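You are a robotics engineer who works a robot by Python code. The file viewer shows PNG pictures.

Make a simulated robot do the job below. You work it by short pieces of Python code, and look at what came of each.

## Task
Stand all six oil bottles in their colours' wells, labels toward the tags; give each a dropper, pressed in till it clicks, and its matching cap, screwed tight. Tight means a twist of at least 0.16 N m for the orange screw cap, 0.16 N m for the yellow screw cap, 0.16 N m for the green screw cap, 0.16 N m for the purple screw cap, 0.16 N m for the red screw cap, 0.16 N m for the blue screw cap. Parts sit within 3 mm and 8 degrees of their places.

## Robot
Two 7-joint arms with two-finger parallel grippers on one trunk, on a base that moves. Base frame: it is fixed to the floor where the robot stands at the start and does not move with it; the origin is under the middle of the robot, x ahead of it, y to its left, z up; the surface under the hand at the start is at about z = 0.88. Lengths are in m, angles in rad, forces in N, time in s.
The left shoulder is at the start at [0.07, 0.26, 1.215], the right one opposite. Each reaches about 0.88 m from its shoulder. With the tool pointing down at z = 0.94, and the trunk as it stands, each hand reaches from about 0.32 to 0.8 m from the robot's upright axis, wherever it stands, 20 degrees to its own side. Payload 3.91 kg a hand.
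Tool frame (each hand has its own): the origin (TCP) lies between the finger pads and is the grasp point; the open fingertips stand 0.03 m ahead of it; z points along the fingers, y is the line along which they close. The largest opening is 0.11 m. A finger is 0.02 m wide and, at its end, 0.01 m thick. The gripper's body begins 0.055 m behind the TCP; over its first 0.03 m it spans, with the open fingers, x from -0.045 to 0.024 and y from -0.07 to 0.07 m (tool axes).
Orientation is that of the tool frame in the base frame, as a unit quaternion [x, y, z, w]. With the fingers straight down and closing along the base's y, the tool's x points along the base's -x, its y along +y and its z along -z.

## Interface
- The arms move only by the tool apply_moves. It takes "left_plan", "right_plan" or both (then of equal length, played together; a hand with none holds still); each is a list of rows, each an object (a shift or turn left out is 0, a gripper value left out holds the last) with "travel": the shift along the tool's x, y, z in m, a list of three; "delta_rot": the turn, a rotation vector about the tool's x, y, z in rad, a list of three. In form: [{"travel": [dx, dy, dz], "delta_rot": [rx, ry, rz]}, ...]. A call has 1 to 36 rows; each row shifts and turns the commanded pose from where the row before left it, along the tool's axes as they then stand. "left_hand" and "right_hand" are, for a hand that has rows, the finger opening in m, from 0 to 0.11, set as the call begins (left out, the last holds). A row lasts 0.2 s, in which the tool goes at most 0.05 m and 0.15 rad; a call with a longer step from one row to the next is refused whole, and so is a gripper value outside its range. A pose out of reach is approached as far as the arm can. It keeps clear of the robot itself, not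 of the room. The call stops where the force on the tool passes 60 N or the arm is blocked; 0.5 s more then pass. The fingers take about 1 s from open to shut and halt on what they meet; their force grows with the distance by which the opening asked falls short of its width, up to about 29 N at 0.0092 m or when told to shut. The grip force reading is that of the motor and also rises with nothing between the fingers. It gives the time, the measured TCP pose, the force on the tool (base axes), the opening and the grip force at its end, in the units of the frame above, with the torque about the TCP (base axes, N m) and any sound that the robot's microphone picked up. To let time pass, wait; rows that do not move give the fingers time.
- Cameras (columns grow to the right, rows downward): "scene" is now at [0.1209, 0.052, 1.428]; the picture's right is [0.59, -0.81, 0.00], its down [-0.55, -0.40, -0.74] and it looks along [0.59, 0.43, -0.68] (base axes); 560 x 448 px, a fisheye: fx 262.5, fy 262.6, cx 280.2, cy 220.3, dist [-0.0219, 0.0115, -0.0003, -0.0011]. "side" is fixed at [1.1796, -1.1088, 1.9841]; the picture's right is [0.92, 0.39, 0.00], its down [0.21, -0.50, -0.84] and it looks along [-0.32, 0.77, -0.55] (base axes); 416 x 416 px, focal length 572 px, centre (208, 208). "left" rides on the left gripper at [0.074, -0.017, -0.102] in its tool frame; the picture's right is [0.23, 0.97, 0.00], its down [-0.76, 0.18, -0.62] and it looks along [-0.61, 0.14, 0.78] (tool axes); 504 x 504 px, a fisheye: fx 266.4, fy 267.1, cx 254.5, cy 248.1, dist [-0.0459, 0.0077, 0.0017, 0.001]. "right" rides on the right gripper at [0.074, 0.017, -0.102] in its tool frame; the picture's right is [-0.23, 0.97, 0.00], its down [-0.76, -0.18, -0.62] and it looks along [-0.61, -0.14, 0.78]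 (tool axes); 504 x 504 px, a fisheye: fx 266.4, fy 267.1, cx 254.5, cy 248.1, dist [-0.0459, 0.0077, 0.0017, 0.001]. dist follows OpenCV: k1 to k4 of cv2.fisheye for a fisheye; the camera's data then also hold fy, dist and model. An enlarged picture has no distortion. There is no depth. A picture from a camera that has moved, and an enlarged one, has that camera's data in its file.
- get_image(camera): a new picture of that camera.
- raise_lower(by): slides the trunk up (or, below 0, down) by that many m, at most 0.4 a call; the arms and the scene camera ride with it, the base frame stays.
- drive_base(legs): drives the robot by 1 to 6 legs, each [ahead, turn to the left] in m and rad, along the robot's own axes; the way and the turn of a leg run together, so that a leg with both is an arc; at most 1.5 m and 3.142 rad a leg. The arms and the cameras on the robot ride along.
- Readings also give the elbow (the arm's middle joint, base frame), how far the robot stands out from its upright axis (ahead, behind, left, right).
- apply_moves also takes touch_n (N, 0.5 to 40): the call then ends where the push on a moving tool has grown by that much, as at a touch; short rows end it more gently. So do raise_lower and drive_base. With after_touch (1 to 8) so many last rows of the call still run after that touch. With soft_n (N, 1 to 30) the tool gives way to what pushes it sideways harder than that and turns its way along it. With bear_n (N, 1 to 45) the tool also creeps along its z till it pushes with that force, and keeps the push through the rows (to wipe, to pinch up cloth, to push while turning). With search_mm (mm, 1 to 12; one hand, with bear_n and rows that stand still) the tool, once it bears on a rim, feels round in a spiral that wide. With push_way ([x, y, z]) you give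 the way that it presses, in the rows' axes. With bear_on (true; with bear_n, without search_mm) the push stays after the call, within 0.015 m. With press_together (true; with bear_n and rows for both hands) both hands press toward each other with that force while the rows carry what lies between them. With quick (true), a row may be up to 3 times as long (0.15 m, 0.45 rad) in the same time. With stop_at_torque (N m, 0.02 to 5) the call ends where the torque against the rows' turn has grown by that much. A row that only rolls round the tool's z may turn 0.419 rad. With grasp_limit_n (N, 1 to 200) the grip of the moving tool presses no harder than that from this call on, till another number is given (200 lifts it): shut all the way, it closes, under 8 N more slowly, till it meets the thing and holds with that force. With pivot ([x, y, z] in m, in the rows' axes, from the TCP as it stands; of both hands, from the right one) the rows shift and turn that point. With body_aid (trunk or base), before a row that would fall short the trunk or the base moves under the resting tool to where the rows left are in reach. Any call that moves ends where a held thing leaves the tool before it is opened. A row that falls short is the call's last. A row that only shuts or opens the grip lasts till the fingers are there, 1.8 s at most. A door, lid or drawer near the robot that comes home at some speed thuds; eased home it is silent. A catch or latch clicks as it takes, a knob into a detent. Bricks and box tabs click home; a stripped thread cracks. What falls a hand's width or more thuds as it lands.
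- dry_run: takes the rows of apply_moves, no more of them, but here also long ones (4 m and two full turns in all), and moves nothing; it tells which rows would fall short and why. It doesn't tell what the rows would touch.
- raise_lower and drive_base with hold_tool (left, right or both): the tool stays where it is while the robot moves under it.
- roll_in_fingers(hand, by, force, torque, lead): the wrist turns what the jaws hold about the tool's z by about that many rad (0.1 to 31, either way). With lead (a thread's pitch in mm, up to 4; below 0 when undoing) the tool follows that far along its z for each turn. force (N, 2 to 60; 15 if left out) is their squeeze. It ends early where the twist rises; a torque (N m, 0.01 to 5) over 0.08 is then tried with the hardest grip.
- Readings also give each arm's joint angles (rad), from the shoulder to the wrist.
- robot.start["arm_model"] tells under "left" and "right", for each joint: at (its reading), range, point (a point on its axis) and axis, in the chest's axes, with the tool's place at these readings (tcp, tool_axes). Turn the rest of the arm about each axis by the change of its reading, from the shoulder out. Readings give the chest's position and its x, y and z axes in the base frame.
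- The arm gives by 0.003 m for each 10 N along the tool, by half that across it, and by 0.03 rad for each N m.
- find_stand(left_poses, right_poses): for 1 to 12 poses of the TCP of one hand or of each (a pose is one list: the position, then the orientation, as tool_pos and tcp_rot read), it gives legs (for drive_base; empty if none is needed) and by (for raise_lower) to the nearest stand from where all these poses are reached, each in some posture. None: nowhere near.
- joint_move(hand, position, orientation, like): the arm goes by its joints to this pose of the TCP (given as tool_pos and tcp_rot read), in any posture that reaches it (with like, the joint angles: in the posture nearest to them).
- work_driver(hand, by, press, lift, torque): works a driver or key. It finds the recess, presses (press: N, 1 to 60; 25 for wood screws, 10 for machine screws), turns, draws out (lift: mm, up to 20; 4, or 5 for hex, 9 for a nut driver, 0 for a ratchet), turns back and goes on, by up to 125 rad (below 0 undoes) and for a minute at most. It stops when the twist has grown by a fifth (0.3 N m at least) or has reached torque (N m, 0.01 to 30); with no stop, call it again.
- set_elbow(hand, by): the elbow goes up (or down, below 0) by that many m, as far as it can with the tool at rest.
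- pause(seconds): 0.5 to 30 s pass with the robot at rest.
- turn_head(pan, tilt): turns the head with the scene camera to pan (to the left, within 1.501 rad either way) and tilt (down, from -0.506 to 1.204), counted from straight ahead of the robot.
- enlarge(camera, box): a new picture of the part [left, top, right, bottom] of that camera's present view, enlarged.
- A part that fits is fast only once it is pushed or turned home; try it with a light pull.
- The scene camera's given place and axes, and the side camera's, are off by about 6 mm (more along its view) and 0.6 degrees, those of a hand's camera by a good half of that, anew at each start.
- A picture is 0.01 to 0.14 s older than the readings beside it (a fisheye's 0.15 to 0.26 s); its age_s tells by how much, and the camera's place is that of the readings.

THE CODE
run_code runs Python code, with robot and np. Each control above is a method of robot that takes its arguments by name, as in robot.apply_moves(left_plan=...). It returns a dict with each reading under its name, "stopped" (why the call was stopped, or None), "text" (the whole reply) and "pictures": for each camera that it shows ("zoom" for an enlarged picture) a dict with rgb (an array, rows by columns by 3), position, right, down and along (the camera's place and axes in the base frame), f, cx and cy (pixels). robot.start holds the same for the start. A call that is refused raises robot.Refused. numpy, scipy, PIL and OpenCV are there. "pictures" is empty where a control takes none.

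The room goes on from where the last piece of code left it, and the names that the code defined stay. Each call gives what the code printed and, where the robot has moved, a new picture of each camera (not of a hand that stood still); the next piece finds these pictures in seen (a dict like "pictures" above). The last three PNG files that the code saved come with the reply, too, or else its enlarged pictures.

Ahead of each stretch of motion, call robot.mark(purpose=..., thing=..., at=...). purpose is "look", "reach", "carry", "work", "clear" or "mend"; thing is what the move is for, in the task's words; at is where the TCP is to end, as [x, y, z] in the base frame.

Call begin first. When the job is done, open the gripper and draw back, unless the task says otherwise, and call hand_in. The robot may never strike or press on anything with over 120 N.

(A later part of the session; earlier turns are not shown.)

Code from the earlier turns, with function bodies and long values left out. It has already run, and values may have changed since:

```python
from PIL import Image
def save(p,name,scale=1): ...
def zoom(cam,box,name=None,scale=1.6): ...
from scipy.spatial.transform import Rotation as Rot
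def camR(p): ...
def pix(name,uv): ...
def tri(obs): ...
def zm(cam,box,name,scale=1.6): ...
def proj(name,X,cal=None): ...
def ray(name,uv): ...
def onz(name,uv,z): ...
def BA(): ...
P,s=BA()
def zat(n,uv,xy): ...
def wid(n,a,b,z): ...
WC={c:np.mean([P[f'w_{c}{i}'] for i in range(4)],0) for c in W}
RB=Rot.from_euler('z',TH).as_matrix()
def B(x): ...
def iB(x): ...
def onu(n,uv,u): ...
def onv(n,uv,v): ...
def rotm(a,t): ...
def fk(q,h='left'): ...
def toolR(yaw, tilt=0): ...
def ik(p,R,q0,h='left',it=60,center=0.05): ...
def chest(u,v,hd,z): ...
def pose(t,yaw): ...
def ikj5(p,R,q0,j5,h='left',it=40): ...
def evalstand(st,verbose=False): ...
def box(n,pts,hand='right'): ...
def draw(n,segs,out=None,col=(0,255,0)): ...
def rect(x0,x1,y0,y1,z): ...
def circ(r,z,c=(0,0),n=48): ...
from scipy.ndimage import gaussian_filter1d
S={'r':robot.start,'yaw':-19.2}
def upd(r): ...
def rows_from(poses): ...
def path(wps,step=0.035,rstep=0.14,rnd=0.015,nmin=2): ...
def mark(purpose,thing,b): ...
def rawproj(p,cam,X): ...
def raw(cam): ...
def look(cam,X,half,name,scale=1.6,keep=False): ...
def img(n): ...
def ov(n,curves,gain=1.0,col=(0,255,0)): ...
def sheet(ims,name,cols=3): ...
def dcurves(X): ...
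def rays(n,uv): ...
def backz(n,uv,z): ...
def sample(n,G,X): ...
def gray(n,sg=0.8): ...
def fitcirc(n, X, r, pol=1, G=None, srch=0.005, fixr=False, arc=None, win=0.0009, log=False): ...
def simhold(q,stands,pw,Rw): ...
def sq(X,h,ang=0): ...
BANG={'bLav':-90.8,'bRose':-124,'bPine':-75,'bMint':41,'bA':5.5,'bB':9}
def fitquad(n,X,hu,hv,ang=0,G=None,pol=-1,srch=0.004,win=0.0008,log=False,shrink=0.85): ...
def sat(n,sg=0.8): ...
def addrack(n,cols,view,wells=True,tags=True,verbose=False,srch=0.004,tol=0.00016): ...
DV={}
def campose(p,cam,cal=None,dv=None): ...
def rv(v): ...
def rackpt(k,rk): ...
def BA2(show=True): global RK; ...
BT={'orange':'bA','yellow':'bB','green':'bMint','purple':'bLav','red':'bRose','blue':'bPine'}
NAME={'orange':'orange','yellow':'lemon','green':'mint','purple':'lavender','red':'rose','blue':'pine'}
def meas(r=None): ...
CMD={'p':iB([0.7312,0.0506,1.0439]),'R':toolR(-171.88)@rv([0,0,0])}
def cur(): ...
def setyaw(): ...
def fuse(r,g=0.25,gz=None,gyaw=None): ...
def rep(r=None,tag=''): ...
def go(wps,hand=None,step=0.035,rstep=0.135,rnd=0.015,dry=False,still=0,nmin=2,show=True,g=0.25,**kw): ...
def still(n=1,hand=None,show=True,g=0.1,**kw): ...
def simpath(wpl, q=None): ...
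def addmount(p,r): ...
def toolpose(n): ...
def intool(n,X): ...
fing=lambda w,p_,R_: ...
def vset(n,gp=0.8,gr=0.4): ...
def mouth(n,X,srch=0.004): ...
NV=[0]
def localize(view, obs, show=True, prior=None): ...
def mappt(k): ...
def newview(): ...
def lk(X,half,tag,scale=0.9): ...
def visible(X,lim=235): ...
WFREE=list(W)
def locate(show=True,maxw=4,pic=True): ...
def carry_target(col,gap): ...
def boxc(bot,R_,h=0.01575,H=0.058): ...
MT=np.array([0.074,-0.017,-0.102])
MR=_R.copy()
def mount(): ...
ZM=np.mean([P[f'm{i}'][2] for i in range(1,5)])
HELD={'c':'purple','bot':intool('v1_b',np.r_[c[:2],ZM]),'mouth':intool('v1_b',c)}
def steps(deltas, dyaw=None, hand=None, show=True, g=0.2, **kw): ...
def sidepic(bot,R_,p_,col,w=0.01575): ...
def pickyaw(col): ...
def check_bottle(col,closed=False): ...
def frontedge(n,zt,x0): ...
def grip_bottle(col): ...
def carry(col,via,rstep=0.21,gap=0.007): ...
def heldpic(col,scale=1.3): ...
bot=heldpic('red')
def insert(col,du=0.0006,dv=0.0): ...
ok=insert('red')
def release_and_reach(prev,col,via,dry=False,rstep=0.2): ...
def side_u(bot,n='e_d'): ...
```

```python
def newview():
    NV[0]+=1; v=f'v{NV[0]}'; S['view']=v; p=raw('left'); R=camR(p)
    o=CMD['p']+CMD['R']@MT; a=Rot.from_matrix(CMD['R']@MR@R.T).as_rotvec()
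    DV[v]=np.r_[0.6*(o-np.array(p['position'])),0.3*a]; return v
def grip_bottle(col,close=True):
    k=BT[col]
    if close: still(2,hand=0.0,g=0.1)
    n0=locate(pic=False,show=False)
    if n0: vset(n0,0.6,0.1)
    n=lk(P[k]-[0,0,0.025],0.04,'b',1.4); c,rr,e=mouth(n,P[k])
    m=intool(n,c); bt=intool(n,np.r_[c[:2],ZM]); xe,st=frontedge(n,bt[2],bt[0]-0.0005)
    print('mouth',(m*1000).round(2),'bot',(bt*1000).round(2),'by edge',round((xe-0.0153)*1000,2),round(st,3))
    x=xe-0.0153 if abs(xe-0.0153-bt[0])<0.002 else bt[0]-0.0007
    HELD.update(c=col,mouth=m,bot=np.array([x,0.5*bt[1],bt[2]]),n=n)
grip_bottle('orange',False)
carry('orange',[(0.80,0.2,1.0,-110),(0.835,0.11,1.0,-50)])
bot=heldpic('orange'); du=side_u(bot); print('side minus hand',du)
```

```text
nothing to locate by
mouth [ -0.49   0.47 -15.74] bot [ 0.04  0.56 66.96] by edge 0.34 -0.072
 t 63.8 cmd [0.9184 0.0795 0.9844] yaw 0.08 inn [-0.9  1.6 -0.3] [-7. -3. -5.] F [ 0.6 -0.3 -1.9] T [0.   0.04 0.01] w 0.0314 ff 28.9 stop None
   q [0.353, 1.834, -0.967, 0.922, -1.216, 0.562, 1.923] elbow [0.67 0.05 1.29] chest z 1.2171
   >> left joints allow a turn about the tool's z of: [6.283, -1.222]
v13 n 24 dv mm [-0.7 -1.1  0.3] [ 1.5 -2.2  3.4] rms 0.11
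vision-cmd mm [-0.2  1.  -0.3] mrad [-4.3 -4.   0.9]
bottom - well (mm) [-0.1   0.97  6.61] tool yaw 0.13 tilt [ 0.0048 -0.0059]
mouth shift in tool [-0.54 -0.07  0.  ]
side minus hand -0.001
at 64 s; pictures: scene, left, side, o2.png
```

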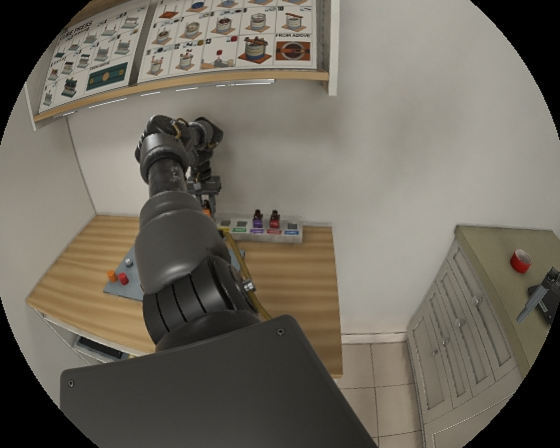

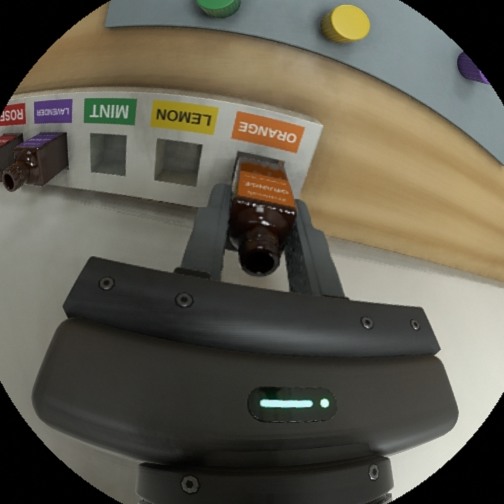

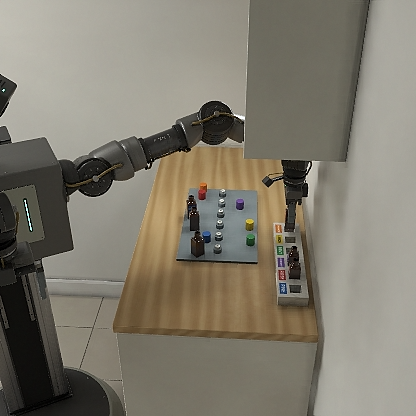

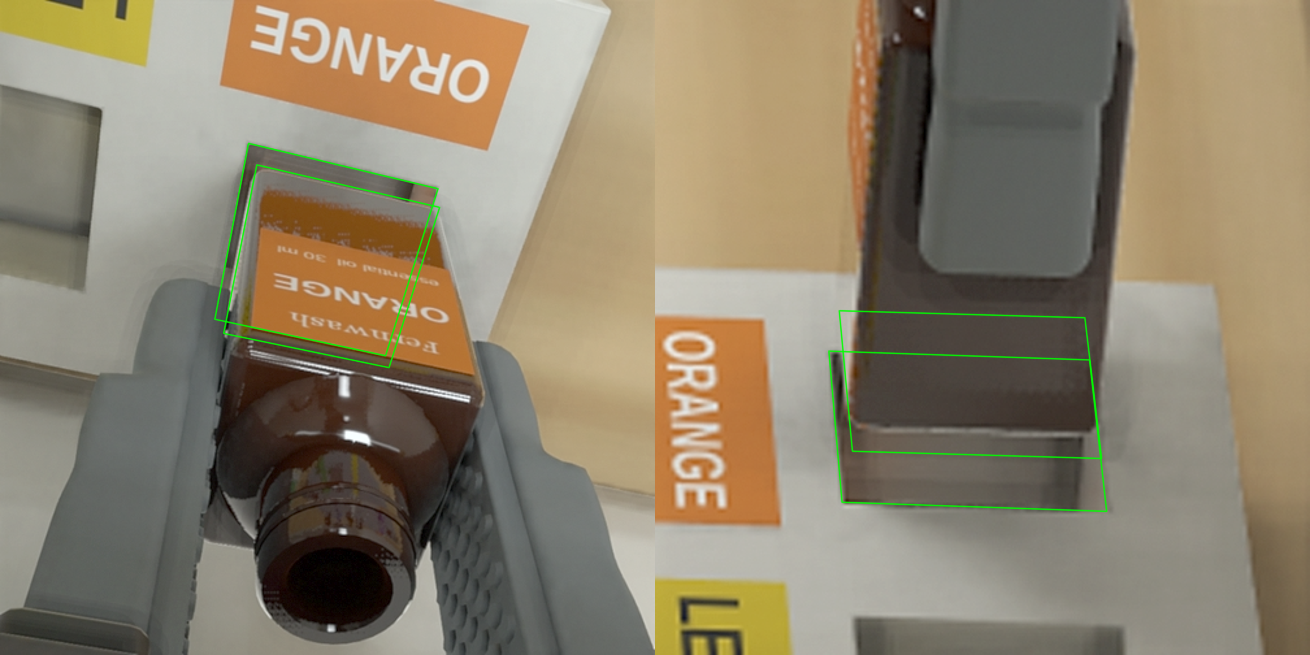

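```python
def tiny(): Image.new('RGB',(8,8)).save('none.png')
ok=insert('orange',du=-0.0006); print(ok); tiny()
if ok: release_and_reach('orange','green',[(0.75,0.02,1.012,-90)],dry=True)
```

```text
t 67.4 cmd [0.919  0.0797 0.951 ] yaw 0.16 inn [0.2 1.  2.7] [ 2. -0.  6.] F [ 0.3 -0.7  0.6] T [ 0.   -0.02  0.  ] w 0.0314 ff 29.3 stop stopped in row 14 (left hand): the force on the tool changed by as much as was asked; the commanded pose now lies on the row's line, as far along as the tool got
   q [0.407, 1.782, -1.04, 0.916, -1.169, 0.525, 1.955] elbow [0.68 0.05 1.27] chest z 1.2171
   >> left joints allow a turn about the tool's z of: [6.283, -1.222] | stopped in row 14 (left hand): the force on the tool changed by as much as was asked; the commanded pose now lies on the row's line, as far along as the tool got
vision-cmd mm [ 0.4 -1.  -0.1] mrad [ 0.5 -4.4  5.1]
bottom - well [  0.97  -0.3  -26.61]
True
[0.9173 0.0789 1.008  0.    ] [ 0.28  1.86 -0.89  0.91 -1.26  0.58  1.9 ] marg 0.21 elbow [0.67 0.05 1.31] J5 [0.9  0.04 1.26]
[  0.87     0.0675   1.015  -25.    ] [ 0.55  2.02 -1.13  1.31 -1.15  0.5   1.71] marg 0.21 elbow [0.63 0.09 1.34] J5 [0.85 0.04 1.27]
[  0.75    0.02    1.012 -90.   ] [ 0.64  2.26 -1.25  1.97 -0.93  0.32  0.99] marg 0.31 elbow [0.57 0.12 1.4 ] J5 [0.73 0.01 1.28]
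[   0.6294   -0.0355    1.005  -139.    ] [ 0.66  2.34 -1.21  2.48 -0.89  0.09  0.5 ] marg 0.04 elbow [0.54 0.13 1.41] J5 [ 0.62 -0.04  1.27]
[   0.6294   -0.0355    0.951  -139.    ] [ 0.69  2.2  -1.38  2.44 -0.84 -0.08  0.47] marg 0.04 elbow [0.58 0.13 1.37] J5 [ 0.64 -0.03  1.22]
18 every row is in reach
at 67 s; pictures: scene, left, side, none.png
```

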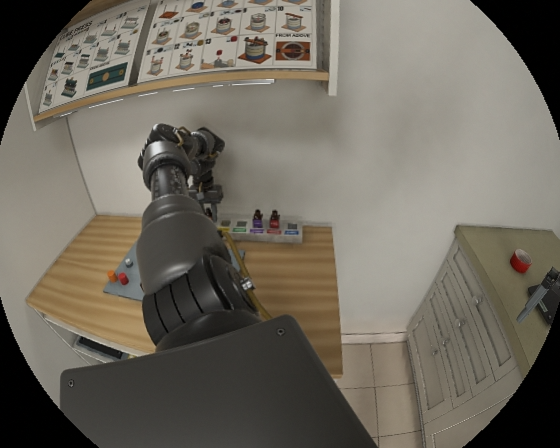

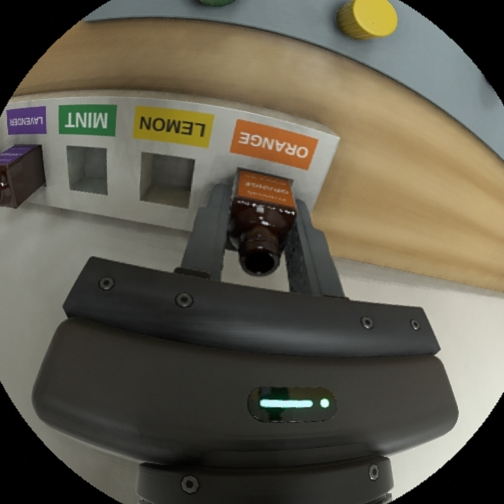

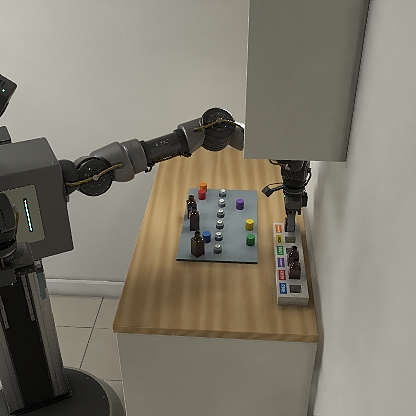

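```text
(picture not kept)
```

```python
r=release_and_reach('orange','green',[(0.75,0.02,1.012,-90)])
c,n=check_bottle('green')
```

```text
t 72.5 cmd [ 0.6289 -0.0357  0.9511] yaw -139.02 inn [-1.8 -0.9  0.6] [ 0.  0. -2.] F [-1.2 -0.8  0.7] T [0.   0.01 0.02] w 0.0464 ff 0.1 stop None
   q [0.627, 2.213, -1.363, 2.447, -0.789, -0.084, 0.475] elbow [0.58 0.12 1.39] chest z 1.2176
   >> left joints allow a turn about the tool's z of: [3.491, -2.443]
v15 n 2 dv mm [ 0.2  0.8 -0.4] [ 0.  -0.6  0.1] rms 0.01
vision-cmd mm [ 0.4 -0.8 -0.7] mrad [-0.4  0.6  0.8]
mouth [ 0.6304 -0.0359  0.9674] 0.00588 map [ 0.6294 -0.0355  0.9674] in tool mm [  1.25   0.2  -16.92]
at 72 s; pictures: scene, left, side, o2.png
```

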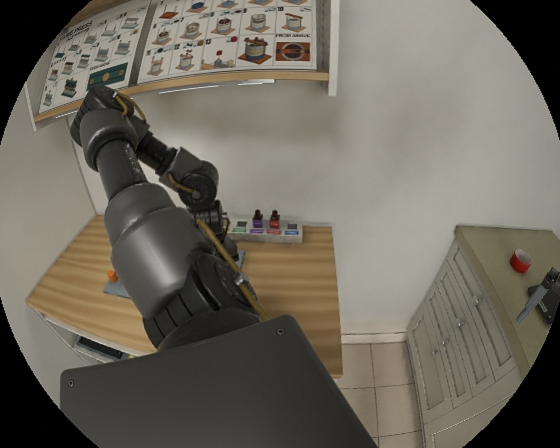

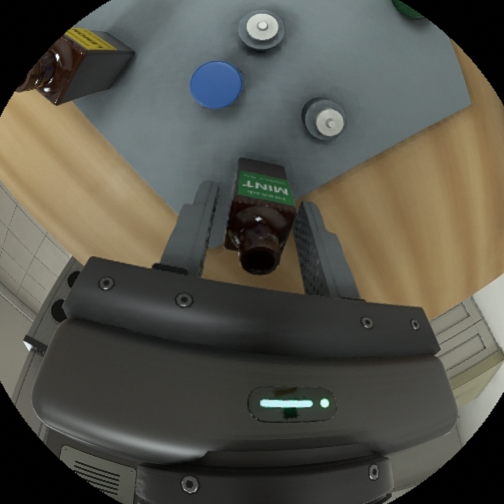

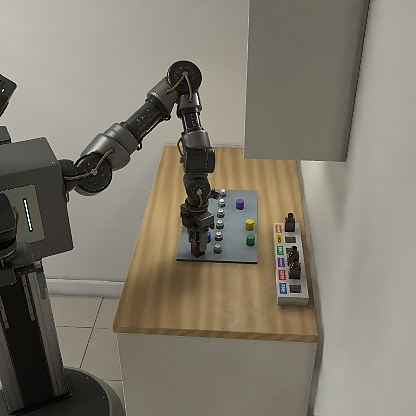

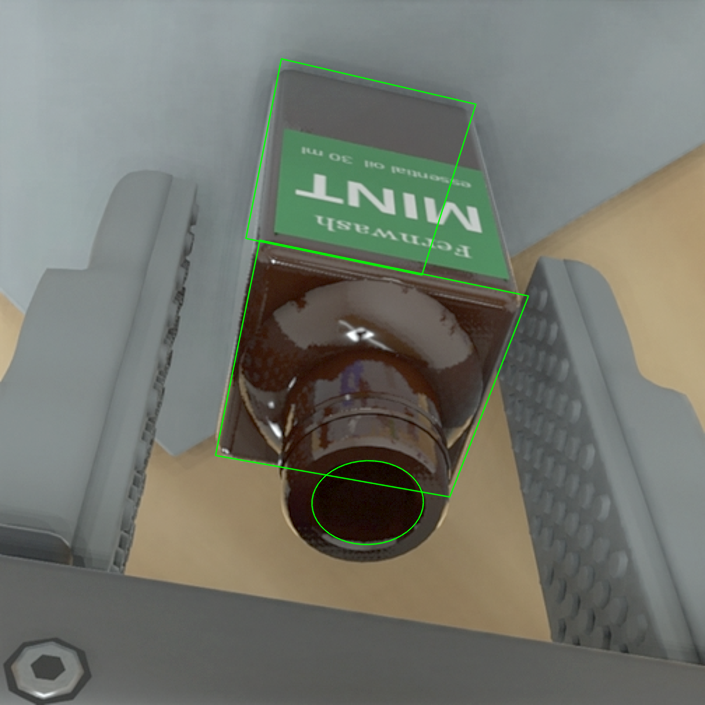

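```python
def side_u(bot,n='e_d'):
    G=np.log(gray(n,1.0)+5); t=np.linspace(-0.003,0.003,61); hs=np.linspace(0.012,0.026,13)
    X=bot+np.stack(np.broadcast_arrays((0.0155+t)[None,:],-0.0157,hs[:,None]),-1)@RB.T
    d=np.gradient(gaussian_filter1d(sample(n,G,X).mean(0),1.5)); return t[d.argmax()]
grip_bottle('green')
carry('green',[(0.70,-0.04,1.0,-100)],rstep=0.17)
bot=heldpic('green'); du=side_u(bot); print('side minus hand',du)
```

```text
t 73.8 cmd [ 0.6292 -0.0365  0.9506] yaw -139.02 inn [-1.3  0.3  0.9] [-0.  2. -1.] F [-1.3 -0.6 -0.5] T [-0.04  0.    0.05] w 0.0314 ff 28.8 stop None
   q [0.627, 2.213, -1.363, 2.445, -0.789, -0.082, 0.473] elbow [0.58 0.12 1.38] chest z 1.217
   >> left joints allow a turn about the tool's z of: [3.491, -2.443]
vision-cmd mm [ 0.7 -0.3 -0.2] mrad [-0.4  0.6  0.7]
mouth [  0.93   0.21 -16.98] bot [ 1.02  0.23 65.73] by edge 0.42 0.028
 t 78.1 cmd [ 0.9189 -0.0366  0.9832] yaw 0.11 inn [ 0.1  0.5 -0.2] [ 2. -2. -3.] F [ 0.1 -1.3 -1.3] T [-0.01 -0.01 -0.02] w 0.0314 ff 28.7 stop None
   q [-0.009, 1.866, -0.541, 1.183, -1.161, 0.473, 2.274] elbow [0.69 0.02 1.31] chest z 1.2153
   >> left joints allow a turn about the tool's z of: [6.283, -0.873]
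v17 n 20 dv mm [-0.7  0.2 -0.1] [ 0.4 -1.1 -2. ] rms 0.05
vision-cmd mm [ 0.6 -0.8 -1.4] mrad [ 1.9 -2.5 -1. ]
bottom - well (mm) [ 0.81 -0.5   5.55] tool yaw 0.05 tilt [0.0031 0.0023]
mouth shift in tool [-0.42 -0.2   0.  ]
side minus hand -0.00039999999999999975
at 78 s; pictures: scene, left, side, o2.png
```

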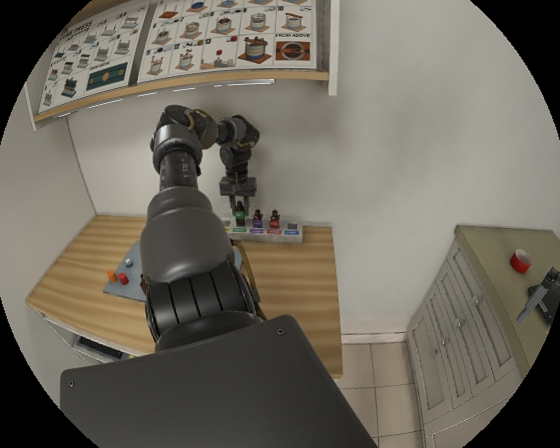

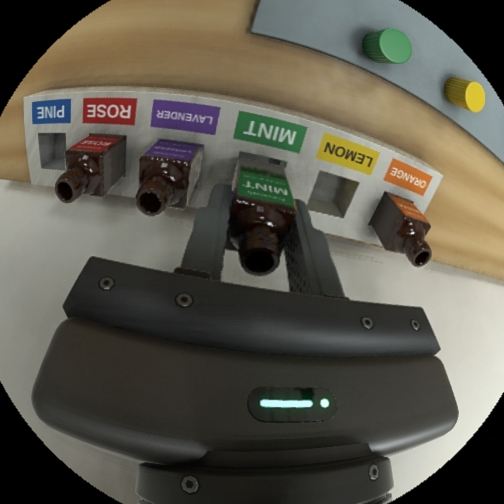

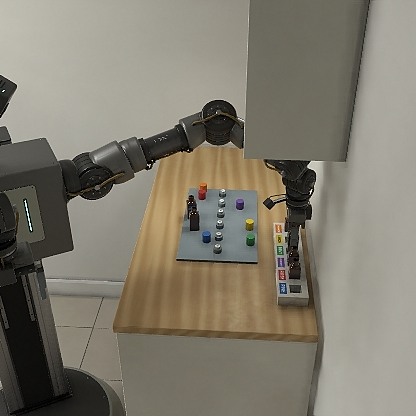

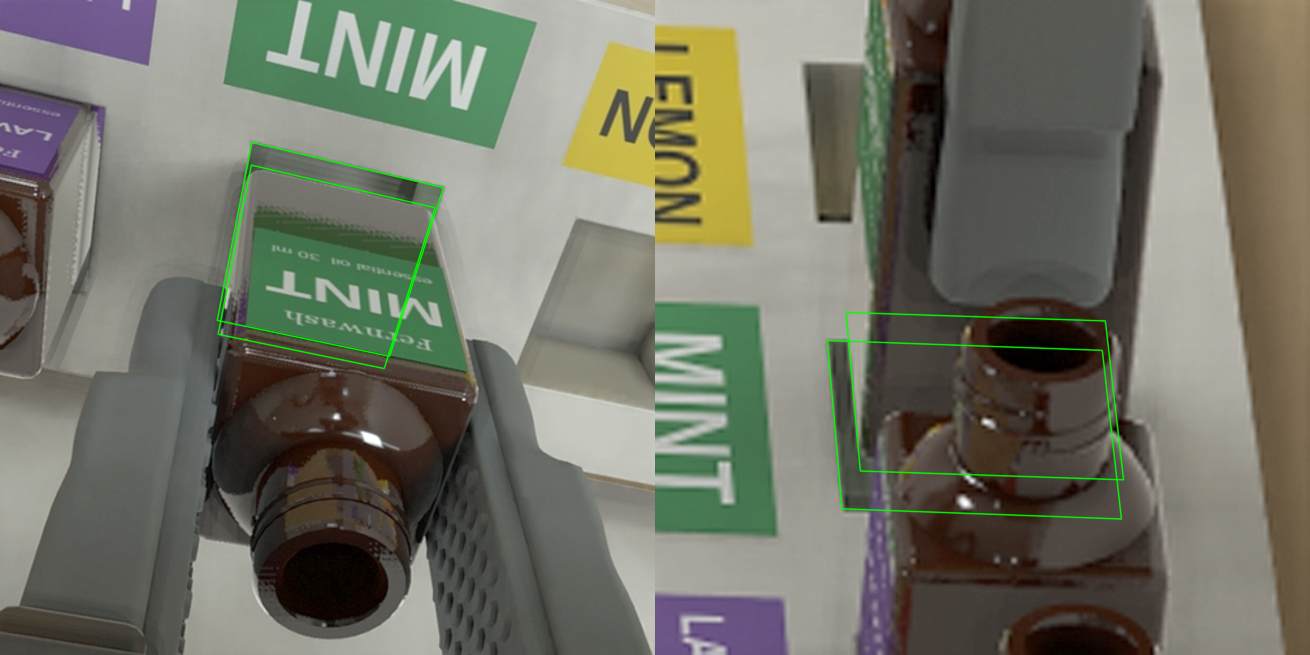

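```python
ok=insert('green',du=0.0001); print(ok); tiny()
if ok:
    release_and_reach('green','yellow',[(0.72,0.06,1.012,-110)],dry=True)
    r=release_and_reach('green','yellow',[(0.72,0.06,1.012,-110)])
    c,n=check_bottle('yellow')
```

```text
t 81.5 cmd [ 0.9185 -0.0366  0.9517] yaw 0.09 inn [-0.6  1.3  4.6] [ 1.  4. -0.] F [-0.8 -0.4  1. ] T [ 0.03 -0.02 -0.01] w 0.0314 ff 29.4 stop stopped in row 14 (left hand): the force on the tool changed by as much as was asked; the commanded pose now lies on the row's line, as far along as the tool got
   q [-0.033, 1.812, -0.532, 1.162, -1.136, 0.442, 2.269] elbow [0.69 0.02 1.29] chest z 1.2153
   >> left joints allow a turn about the tool's z of: [6.283, -0.873] | stopped in row 14 (left hand): the force on the tool changed by as much as was asked; the commanded pose now lies on the row's line, as far along as the tool got
vision-cmd mm [0.3 0.5 0.1] mrad [ 0.5  0.7 -0.6]
bottom - well [ -0.21   0.62 -24.5 ]
True
[ 0.9167 -0.0363  1.008   0.    ] [ 0.01  1.91 -0.54  1.19 -1.2   0.5   2.26] marg 0.27 elbow [0.68 0.02 1.33] J5 [ 0.89 -0.07  1.27]
[  0.87    -0.0227   1.015  -25.    ] [ 0.29  2.02 -0.85  1.49 -1.08  0.47  1.98] marg 0.27 elbow [0.65 0.06 1.36] J5 [ 0.84 -0.05  1.27]
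[   0.72     0.06     1.012 -110.   ] [ 0.51  2.38 -1.41  2.04 -0.66  0.34  0.61] marg 0.18 elbow [0.54 0.11 1.44] J5 [0.7  0.05 1.28]
[   0.6085    0.0999    1.005  -171.    ] [ 0.6   2.58 -1.71  2.29 -0.53  0.18 -0.58] marg -0.01 elbow [0.47 0.13 1.46] J5 [0.6  0.09 1.27]
[   0.6085    0.0999    0.951  -171.    ] [ 0.69  2.45 -1.83  2.27 -0.51  0.04 -0.6 ] marg -0.00 elbow [0.5  0.15 1.42] J5 [0.61 0.1  1.22]
21 every row is in reach
 t 86.7 cmd [0.6081 0.0999 0.9512] yaw -170.97 inn [-1.3  0.2  0.8] [-2. -4.  2.] F [ 0.5 -0.6 -0.2] T [ 0.01  0.02 -0.01] w 0.0458 ff 0.0 stop None
   q [0.691, 2.45, -1.836, 2.265, -0.504, 0.047, -0.6] elbow [0.5  0.15 1.42] chest z 1.2161
   >> left joints allow a turn about the tool's z of: [2.269, -3.491]
v19 n 4 dv mm [ 0.   0.3 -1.6] [-1.3  0.1  2.1] rms 0.03
vision-cmd mm [ 0.  -0.3  0.1] mrad [-1.6  0.1  2.7]
mouth [0.609  0.0997 0.9674] 0.00574 map [0.6085 0.0999 0.9674] in tool mm [  0.89   0.11 -16.05]
at 87 s; pictures: scene, left, side, none.png, o2.png
```

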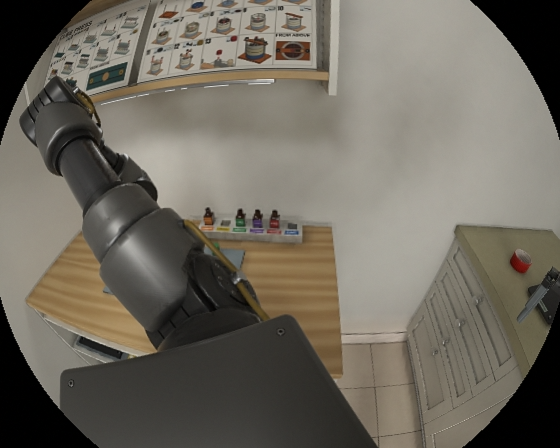

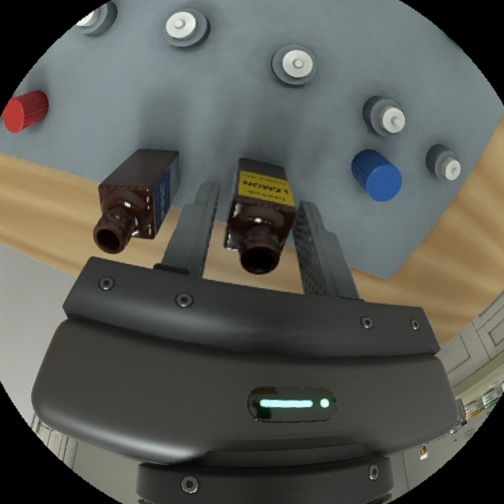

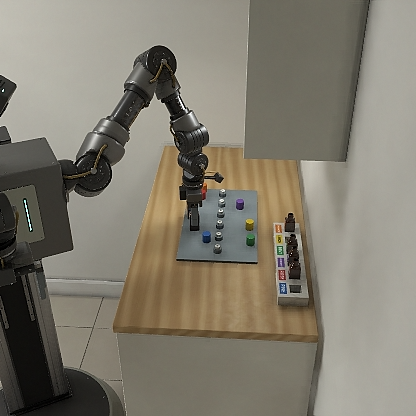

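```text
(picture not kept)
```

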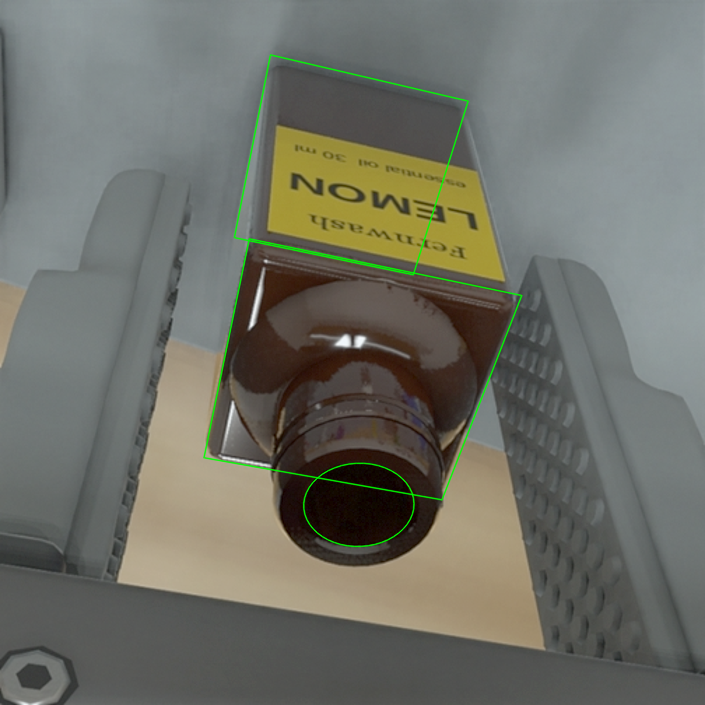

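```python
grip_bottle('yellow')
carry('yellow',[(0.68,0.08,1.0,-130),(0.80,0.035,1.0,-50)],rstep=0.18)
bot=heldpic('yellow'); du=side_u(bot); print('side minus hand',du)
```

```text
t 87.7 cmd [0.6081 0.0997 0.9513] yaw -170.92 inn [-0.3  0.3 -0.1] [-1. -1.  1.] F [-0.7  0.1  0.3] T [ 0.01  0.01 -0.03] w 0.0313 ff 29.3 stop None
   q [0.689, 2.449, -1.834, 2.265, -0.506, 0.047, -0.597] elbow [0.5  0.15 1.42] chest z 1.2161
   >> left joints allow a turn about the tool's z of: [2.269, -3.491]
vision-cmd mm [ 0.1 -0.6 -0.3] mrad [-1.5  0.7  1.4]
mouth [  0.82   0.17 -16.39] bot [ 0.83 -0.05 66.31] by edge 0.23 0.024
 t 92.4 cmd [0.9183 0.0219 0.9835] yaw 0.11 inn [-1.2  2.1 -1.5] [-4. -1. -3.] F [-0.1 -0.4 -1. ] T [ 0.01 -0.04  0.01] w 0.0313 ff 29.1 stop None
   q [0.199, 1.861, -0.794, 1.094, -1.161, 0.518, 2.126] elbow [0.68 0.04 1.31] chest z 1.2161
   >> left joints allow a turn about the tool's z of: [6.283, -1.047]
v21 n 16 dv mm [ 0.1  0.3 -0.1] [1.4 0.1 1. ] rms 0.04
vision-cmd mm [ 0.5 -0.2 -1.5] mrad [-2.2 -1.3 -3. ]
bottom - well (mm) [0.27 0.06 5.1 ] tool yaw -0.07 tilt [ 0.0016 -0.0033]
mouth shift in tool [-0.34 -0.18  0.  ]
side minus hand -9.999999999999983e-05
at 92 s; pictures: scene, left, side, o2.png
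```

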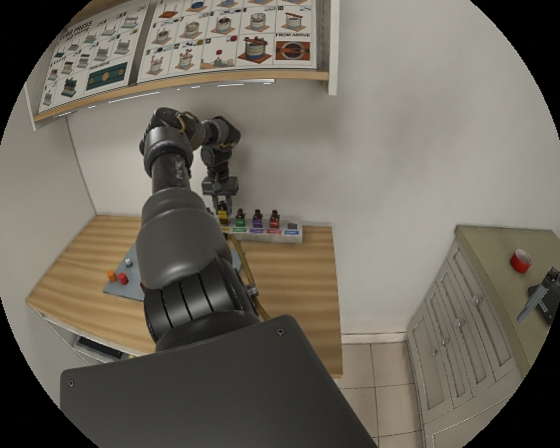

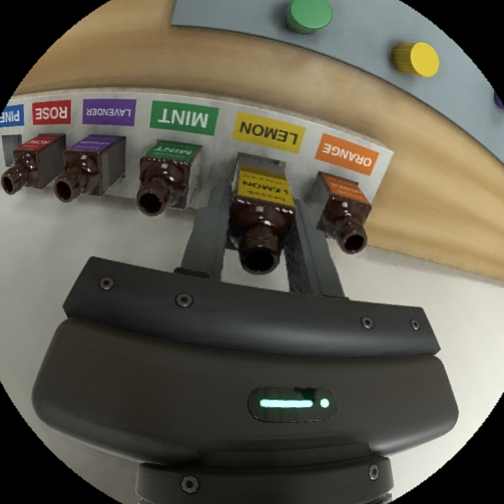

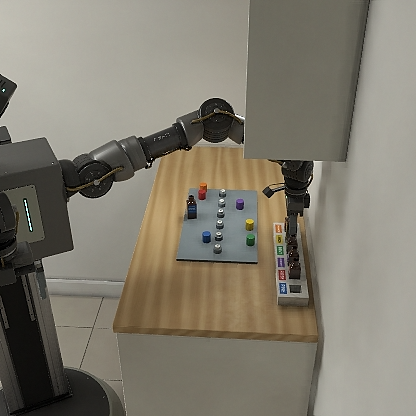

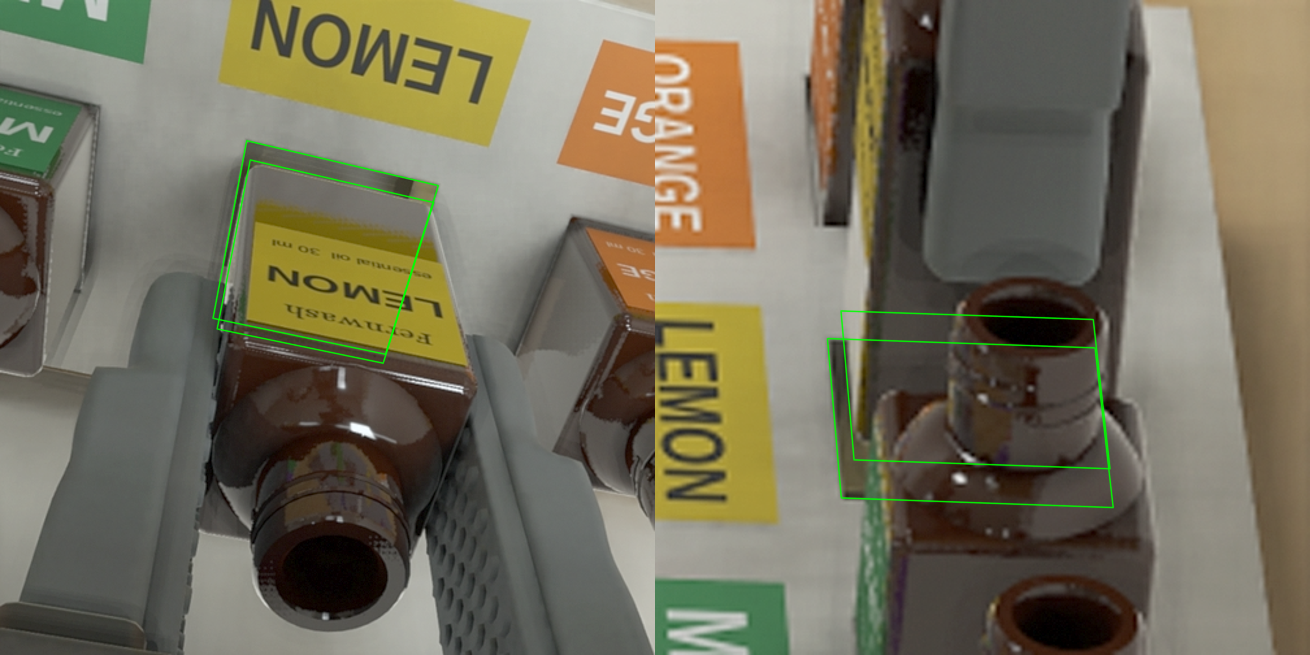

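```python
ok=insert('yellow',du=0.0003); print(ok); tiny()
p=B(CMD['p']); b=B(P['bPine']); y=pickyaw('blue'); nn=np.array([np.cos(np.radians(BANG['bPine'])),np.sin(np.radians(BANG['bPine']))])
wp=[(p[0]-0.002,p[1],1.008,0),(0.87,p[1]+0.01,1.012,-25),(0.70,0.09,0.995,-160),(b[0]+0.055*nn[0],b[1]+0.055*nn[1],0.975,y),(b[0]+0.02*nn[0],b[1]+0.02*nn[1],0.96,y),(b[0],b[1],0.951,y)]
simpath(wp); go(wp,rstep=0.2,dry=True);
```

```text
t 95.9 cmd [0.918  0.0215 0.9528] yaw 0.10 inn [-1.3 -0.3  5.1] [6. 1. 2.] F [ 0.6 -0.7  2.1] T [-0.05  0.03  0.02] w 0.0313 ff 28.5 stop stopped in row 14 (left hand): the force on the tool changed by as much as was asked; the commanded pose now lies on the row's line, as far along as the tool got
   q [0.22, 1.81, -0.831, 1.086, -1.129, 0.476, 2.145] elbow [0.69 0.04 1.28] chest z 1.2161
   >> left joints allow a turn about the tool's z of: [6.283, -1.047] | stopped in row 14 (left hand): the force on the tool changed by as much as was asked; the commanded pose now lies on the row's line, as far along as the tool got
vision-cmd mm [ 0.5 -0.1 -0.5] mrad [ 2.9 -0.8  4.3]
bottom - well [ -0.17   0.29 -24.6 ]
True
[0.9163 0.0214 1.008  0.    ] [ 0.18  1.9  -0.75  1.1  -1.2   0.54  2.12] marg 0.26 elbow [0.67 0.04 1.32] J5 [ 0.9  -0.01  1.26]
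[  0.87     0.0314   1.012  -25.    ] [ 0.41  2.03 -1.03  1.41 -1.06  0.5   1.85] marg 0.27 elbow [0.64 0.08 1.35] J5 [0.85 0.   1.27]
[   0.7      0.09     0.995 -160.   ] [ 0.44  2.39 -1.58  2.05 -0.46  0.31 -0.31] marg 0.17 elbow [0.54 0.1  1.45] J5 [0.68 0.08 1.26]
[   0.6073    0.1152    0.975  -255.    ] [ 0.46  2.47 -1.88  2.25 -0.26  0.13 -2.09] marg 0.10 elbow [0.52 0.11 1.46] J5 [0.6  0.11 1.24]
[   0.5983    0.149     0.96   -255.    ] [ 0.53  2.45 -2.01  2.18 -0.24  0.14 -2.19] marg 0.10 elbow [0.51 0.13 1.45] J5 [0.59 0.14 1.23]
[   0.5931    0.1683    0.951  -255.    ] [ 0.58  2.44 -2.08  2.13 -0.22  0.16 -2.24] marg 0.11 elbow [0.51 0.14 1.44] J5 [0.59 0.16 1.22]
28 every row is in reach
at 96 s; pictures: scene, left, side, none.png
```

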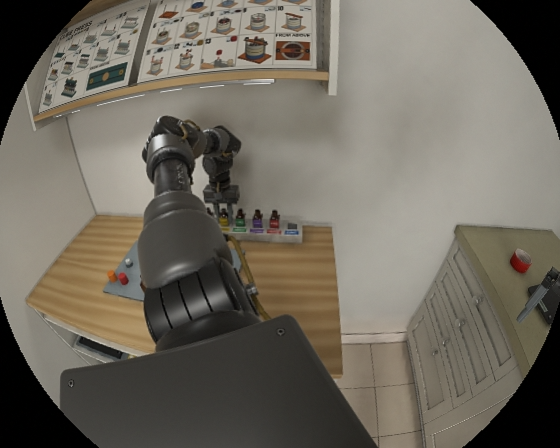

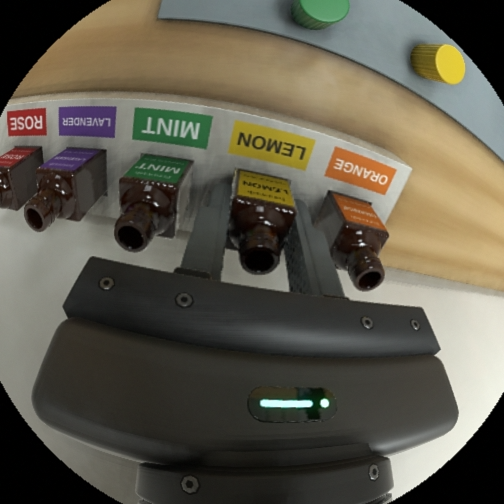

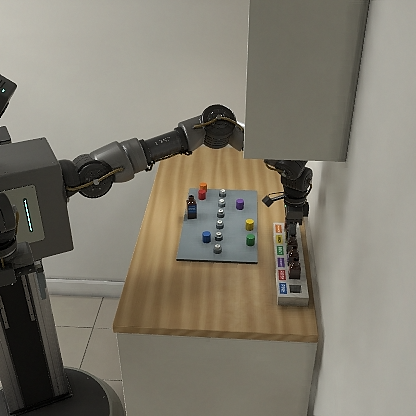

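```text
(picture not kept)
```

```python
mark('clear','lemon oil bottle',p); still(1,hand=0.046,show=False)
mark('reach','pine oil bottle',wp[-1]); go(wp,rstep=0.2,step=0.03)
c,n=check_bottle('blue')
```

```text
t 102.6 cmd [0.5928 0.1686 0.951 ] yaw -255.01 inn [-1.   1.1 -0.1] [ 2.  7. -1.] F [-0.7 -0.5  0.2] T [ 0.02 -0.02 -0.02] w 0.0454 ff 0.0 stop None
   q [0.572, 2.442, -2.082, 2.128, -0.216, 0.159, -2.238] elbow [0.51 0.14 1.44] chest z 1.2158
   >> left joints allow a turn about the tool's z of: [0.698, -5.236]
v23 n 3 dv mm [ 0.5 -1.5  1. ] [-1.6 -1.6 -1.8] rms 0.01
vision-cmd mm [ 0.4 -1.8 -0.2] mrad [ 1.9  2.1 -2.5]
mouth [0.5936 0.1681 0.9674] 0.00615 map [0.5931 0.1683 0.9674] in tool mm [ -1.24  -0.59 -16.58]
at 103 s; pictures: scene, left, side, o2.png
```

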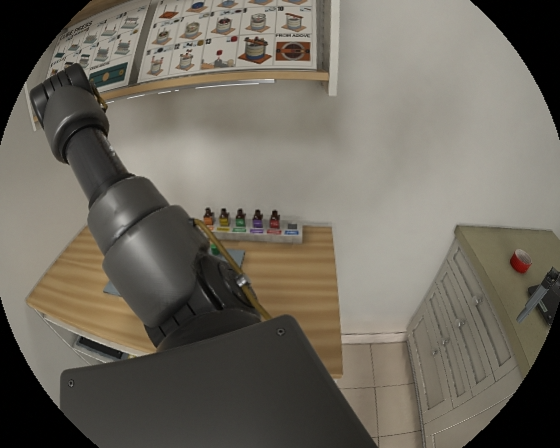

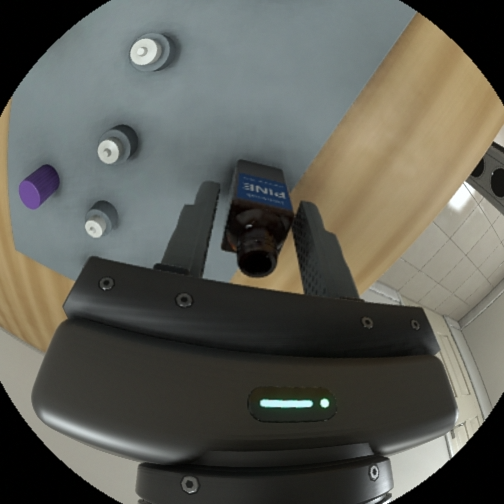

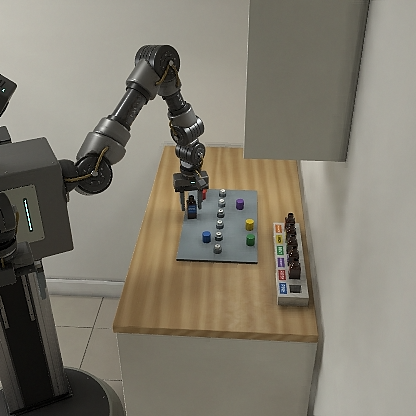

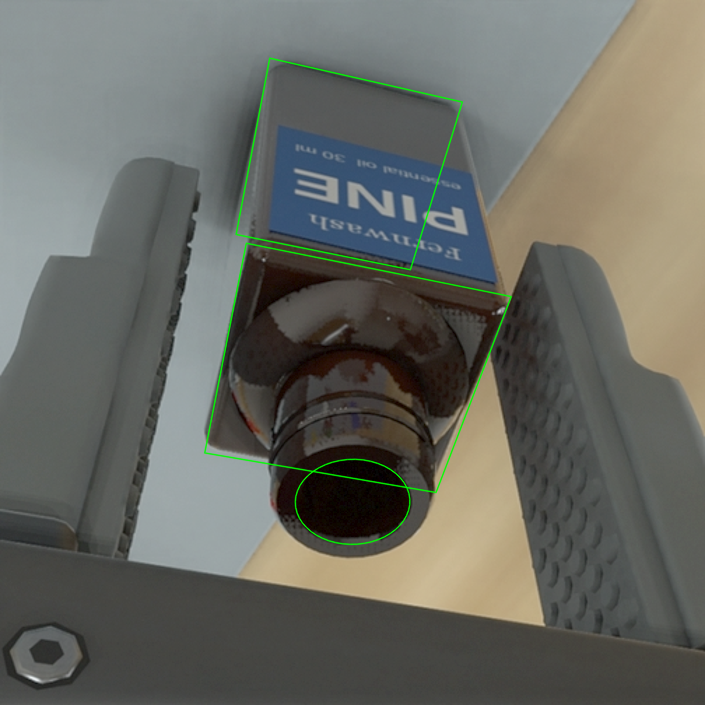

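```python
grip_bottle('blue')
p=B(CMD['p']); t=carry_target('blue',0.007); y=S['yaw']
wp=[(p[0]+0.003,p[1]-0.003,0.98,y),(0.655,0.12,1.0,-215),(0.80,-0.13,1.0,-65),(0.865,t[1],1.0,-12),(t[0]-0.004,t[1],t[2]+0.014,0),t]
simpath(wp); go(wp,rstep=0.2,dry=True)
txt=robot.dry_run(left_plan=rows_from(path(wp,0.035,0.2)[0]))['text']
if 'every row is in reach' in txt:
    mark('carry','pine oil bottle',t); go(wp,rstep=0.2)
    n0=locate(pic=False); S['n0']=n0; vset(n0,1.0,0.2)
    bot=heldpic('blue'); du=side_u(bot); print('side minus hand',du)
```

```text
t 103.8 cmd [0.5932 0.167  0.9509] yaw -255.05 inn [-0.3  1.   0.9] [1. 5. 0.] F [-0.1  0.8  0.5] T [0.03 0.01 0.  ] w 0.0313 ff 28.9 stop None
   q [0.569, 2.442, -2.079, 2.128, -0.218, 0.162, -2.238] elbow [0.51 0.13 1.44] chest z 1.2158
   >> left joints allow a turn about the tool's z of: [0.698, -5.236]
vision-cmd mm [-0.1  1.6  0.1] mrad [ 2.8  2.  -0.5]
mouth [  0.46   0.03 -16.38] bot [ 0.88 -0.28 66.33] by edge 1.28 0.068
[   0.5961    0.165     0.98   -255.0548] [ 0.51  2.5  -2.01  2.15 -0.23  0.22 -2.22] marg 0.06 elbow [0.5  0.12 1.46] J5 [0.59 0.15 1.25]
[   0.655    0.12     1.    -215.   ] [ 0.43  2.47 -1.75  2.12 -0.34  0.28 -1.35] marg 0.06 elbow [0.52 0.1  1.47] J5 [0.64 0.11 1.26]
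[  0.8   -0.13   1.   -65.  ] [ 0.07  2.09 -0.63  1.89 -0.9   0.34  1.75] marg 0.11 elbow [0.65 0.02 1.39] J5 [ 0.78 -0.14  1.26]
[  0.865   -0.2105   1.     -12.    ] [-0.44  2.03 -0.06  1.54 -1.04  0.43  2.61] marg 0.39 elbow [ 0.7  -0.06  1.35] J5 [ 0.83 -0.22  1.26]
[ 0.9161 -0.2105  0.9979  0.    ] [-0.67  2.08  0.03  1.27 -1.    0.57  2.69] marg 0.31 elbow [ 0.71 -0.09  1.34] J5 [ 0.88 -0.23  1.25]
[ 0.9201 -0.2105  0.9839  0.15  ] [-0.72  2.07  0.05  1.24 -0.97  0.57  2.7 ] marg 0.30 elbow [ 0.71 -0.1   1.33] J5 [ 0.88 -0.23  1.24]
26 every row is in reach
 t 109.4 cmd [ 0.9201 -0.2105  0.9842] yaw 0.08 inn [ 0.2 -0.1  1.3] [-0. -2. -5.] F [-0.2  1.  -1.8] T [ 0.01 -0.01  0.  ] w 0.0313 ff 28.5 stop None
   q [-0.702, 2.065, 0.04, 1.253, -0.97, 0.564, 2.693] elbow [ 0.71 -0.1   1.34] chest z 1.2161
   >> left joints allow a turn about the tool's z of: [6.283, -0.349]
v25 n 16 dv mm [ 0.4 -0.4  2.2] [1.  0.7 1.4] rms 0.04
vision-cmd mm [-0.6  0.2  2. ] mrad [ 1.  -3.1 -5.1]
bottom - well (mm) [-0.3   0.25  9.33] tool yaw -0.21 tilt [0.0036 0.0009]
mouth shift in tool [-0.07  0.09  0.  ]
side minus hand 0.0005
at 109 s; pictures: scene, left, side, o2.png
```

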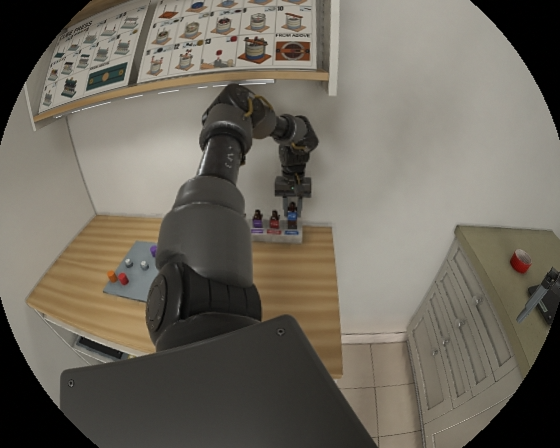

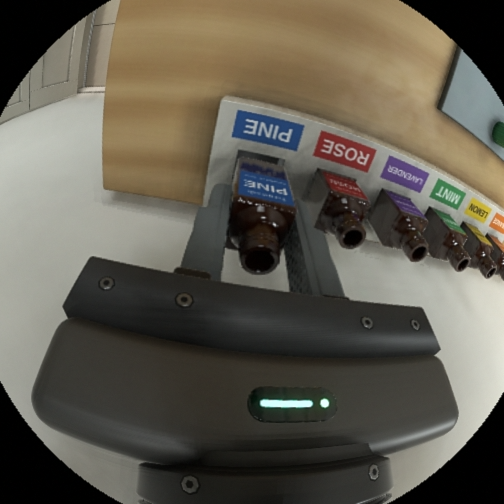

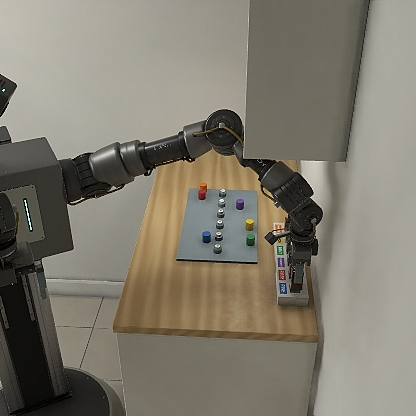

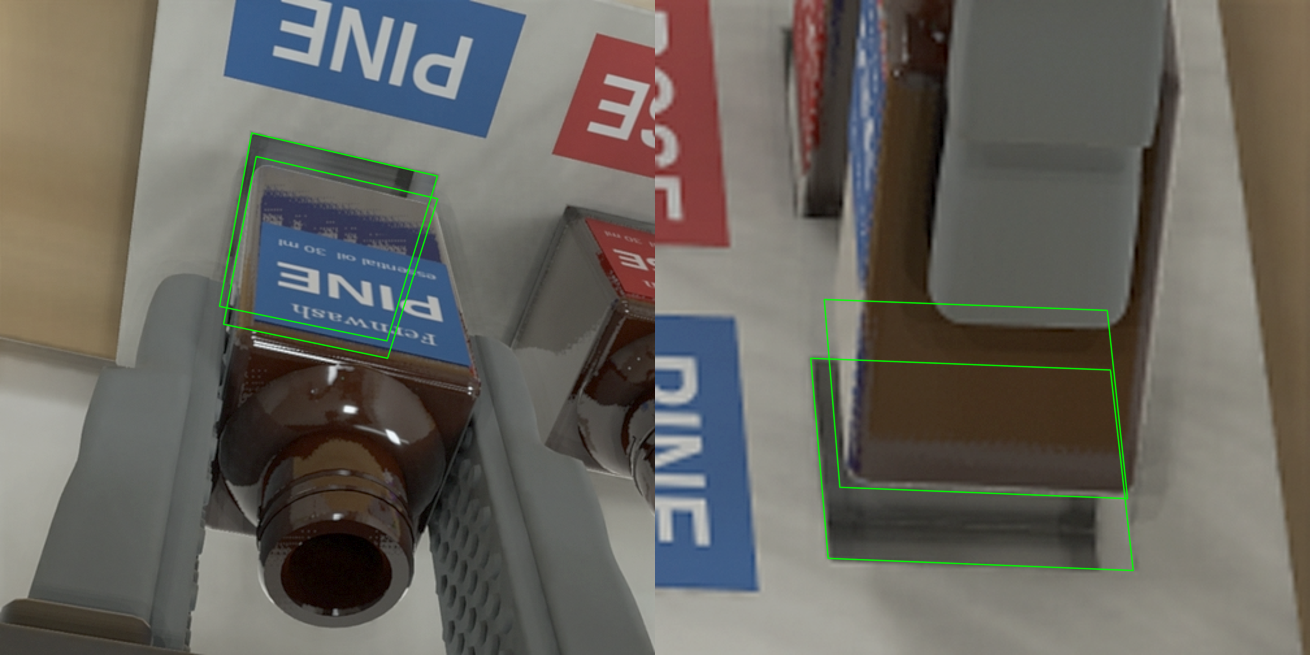

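```python
def armpts(q=None):
    r=S['r']; c=np.array(r['chest position']); Rc=Rot.from_euler('z',r['robot x, y, heading'][2]).as_matrix()
    _,_,pts,axs=fk(np.array(r['left_joint angles']) if q is None else q); return pts@Rc.T+c,axs@Rc.T
pts,axs=armpts(); print(B(pts),B(axs))
def cyl(c,a,r,h):
    e1=np.cross(a,[0,0,1.]);e1/=np.linalg.norm(e1);e2=np.cross(a,e1);t=np.linspace(0,2*np.pi,49)[:,None]; ring=r*(np.cos(t)*e1+np.sin(t)*e2)
    return [c+ring+a*h,c+ring-a*h]
look('side',pts[3],0.16,'g1',2); look('scene',pts[3],0.13,'g2',1.5)
edge=lambda u,z:np.array([iB([u,v,z]) for v in np.linspace(-0.27,0.2,20)])
sheet([ov('g1',cyl(pts[3],axs[3],0.05,0.05)+[edge(0.757,1.40)],1.3),ov('g2',cyl(pts[3],axs[3],0.05,0.05)+[edge(0.757,1.40)],1.3)],'o1',2)
print('edge now',B(tri([('s4',(515,640)),('g2',(0,0))])[0]) if 0 else '')
look('scene',iB([0.76,-0.24,1.39]),0.07,'g3',1.4,True)
```

```text
[[ 0.2892 -0.1663  1.2162]
 [ 0.3527 -0.1315  1.2162]
 [ 0.457  -0.114   1.2574]
 [ 0.7117 -0.0948  1.3341]
 [ 0.8815 -0.2263  1.2408]
 [ 0.9191 -0.2085  1.1754]
 [ 0.9194 -0.2086  1.1204]] [[-0.8772 -0.4802 -0.0002]
 [ 0.3668 -0.6697 -0.6457]
 [-0.9192 -0.1541 -0.3623]
 [ 0.1577  0.6991 -0.6975]
 [-0.7605 -0.3645 -0.5373]
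 [-0.4305  0.9026 -0.003 ]
 [-0.0043  0.0013  1.    ]]
edge now
at 109 s; pictures: o1.png, g3.png
```

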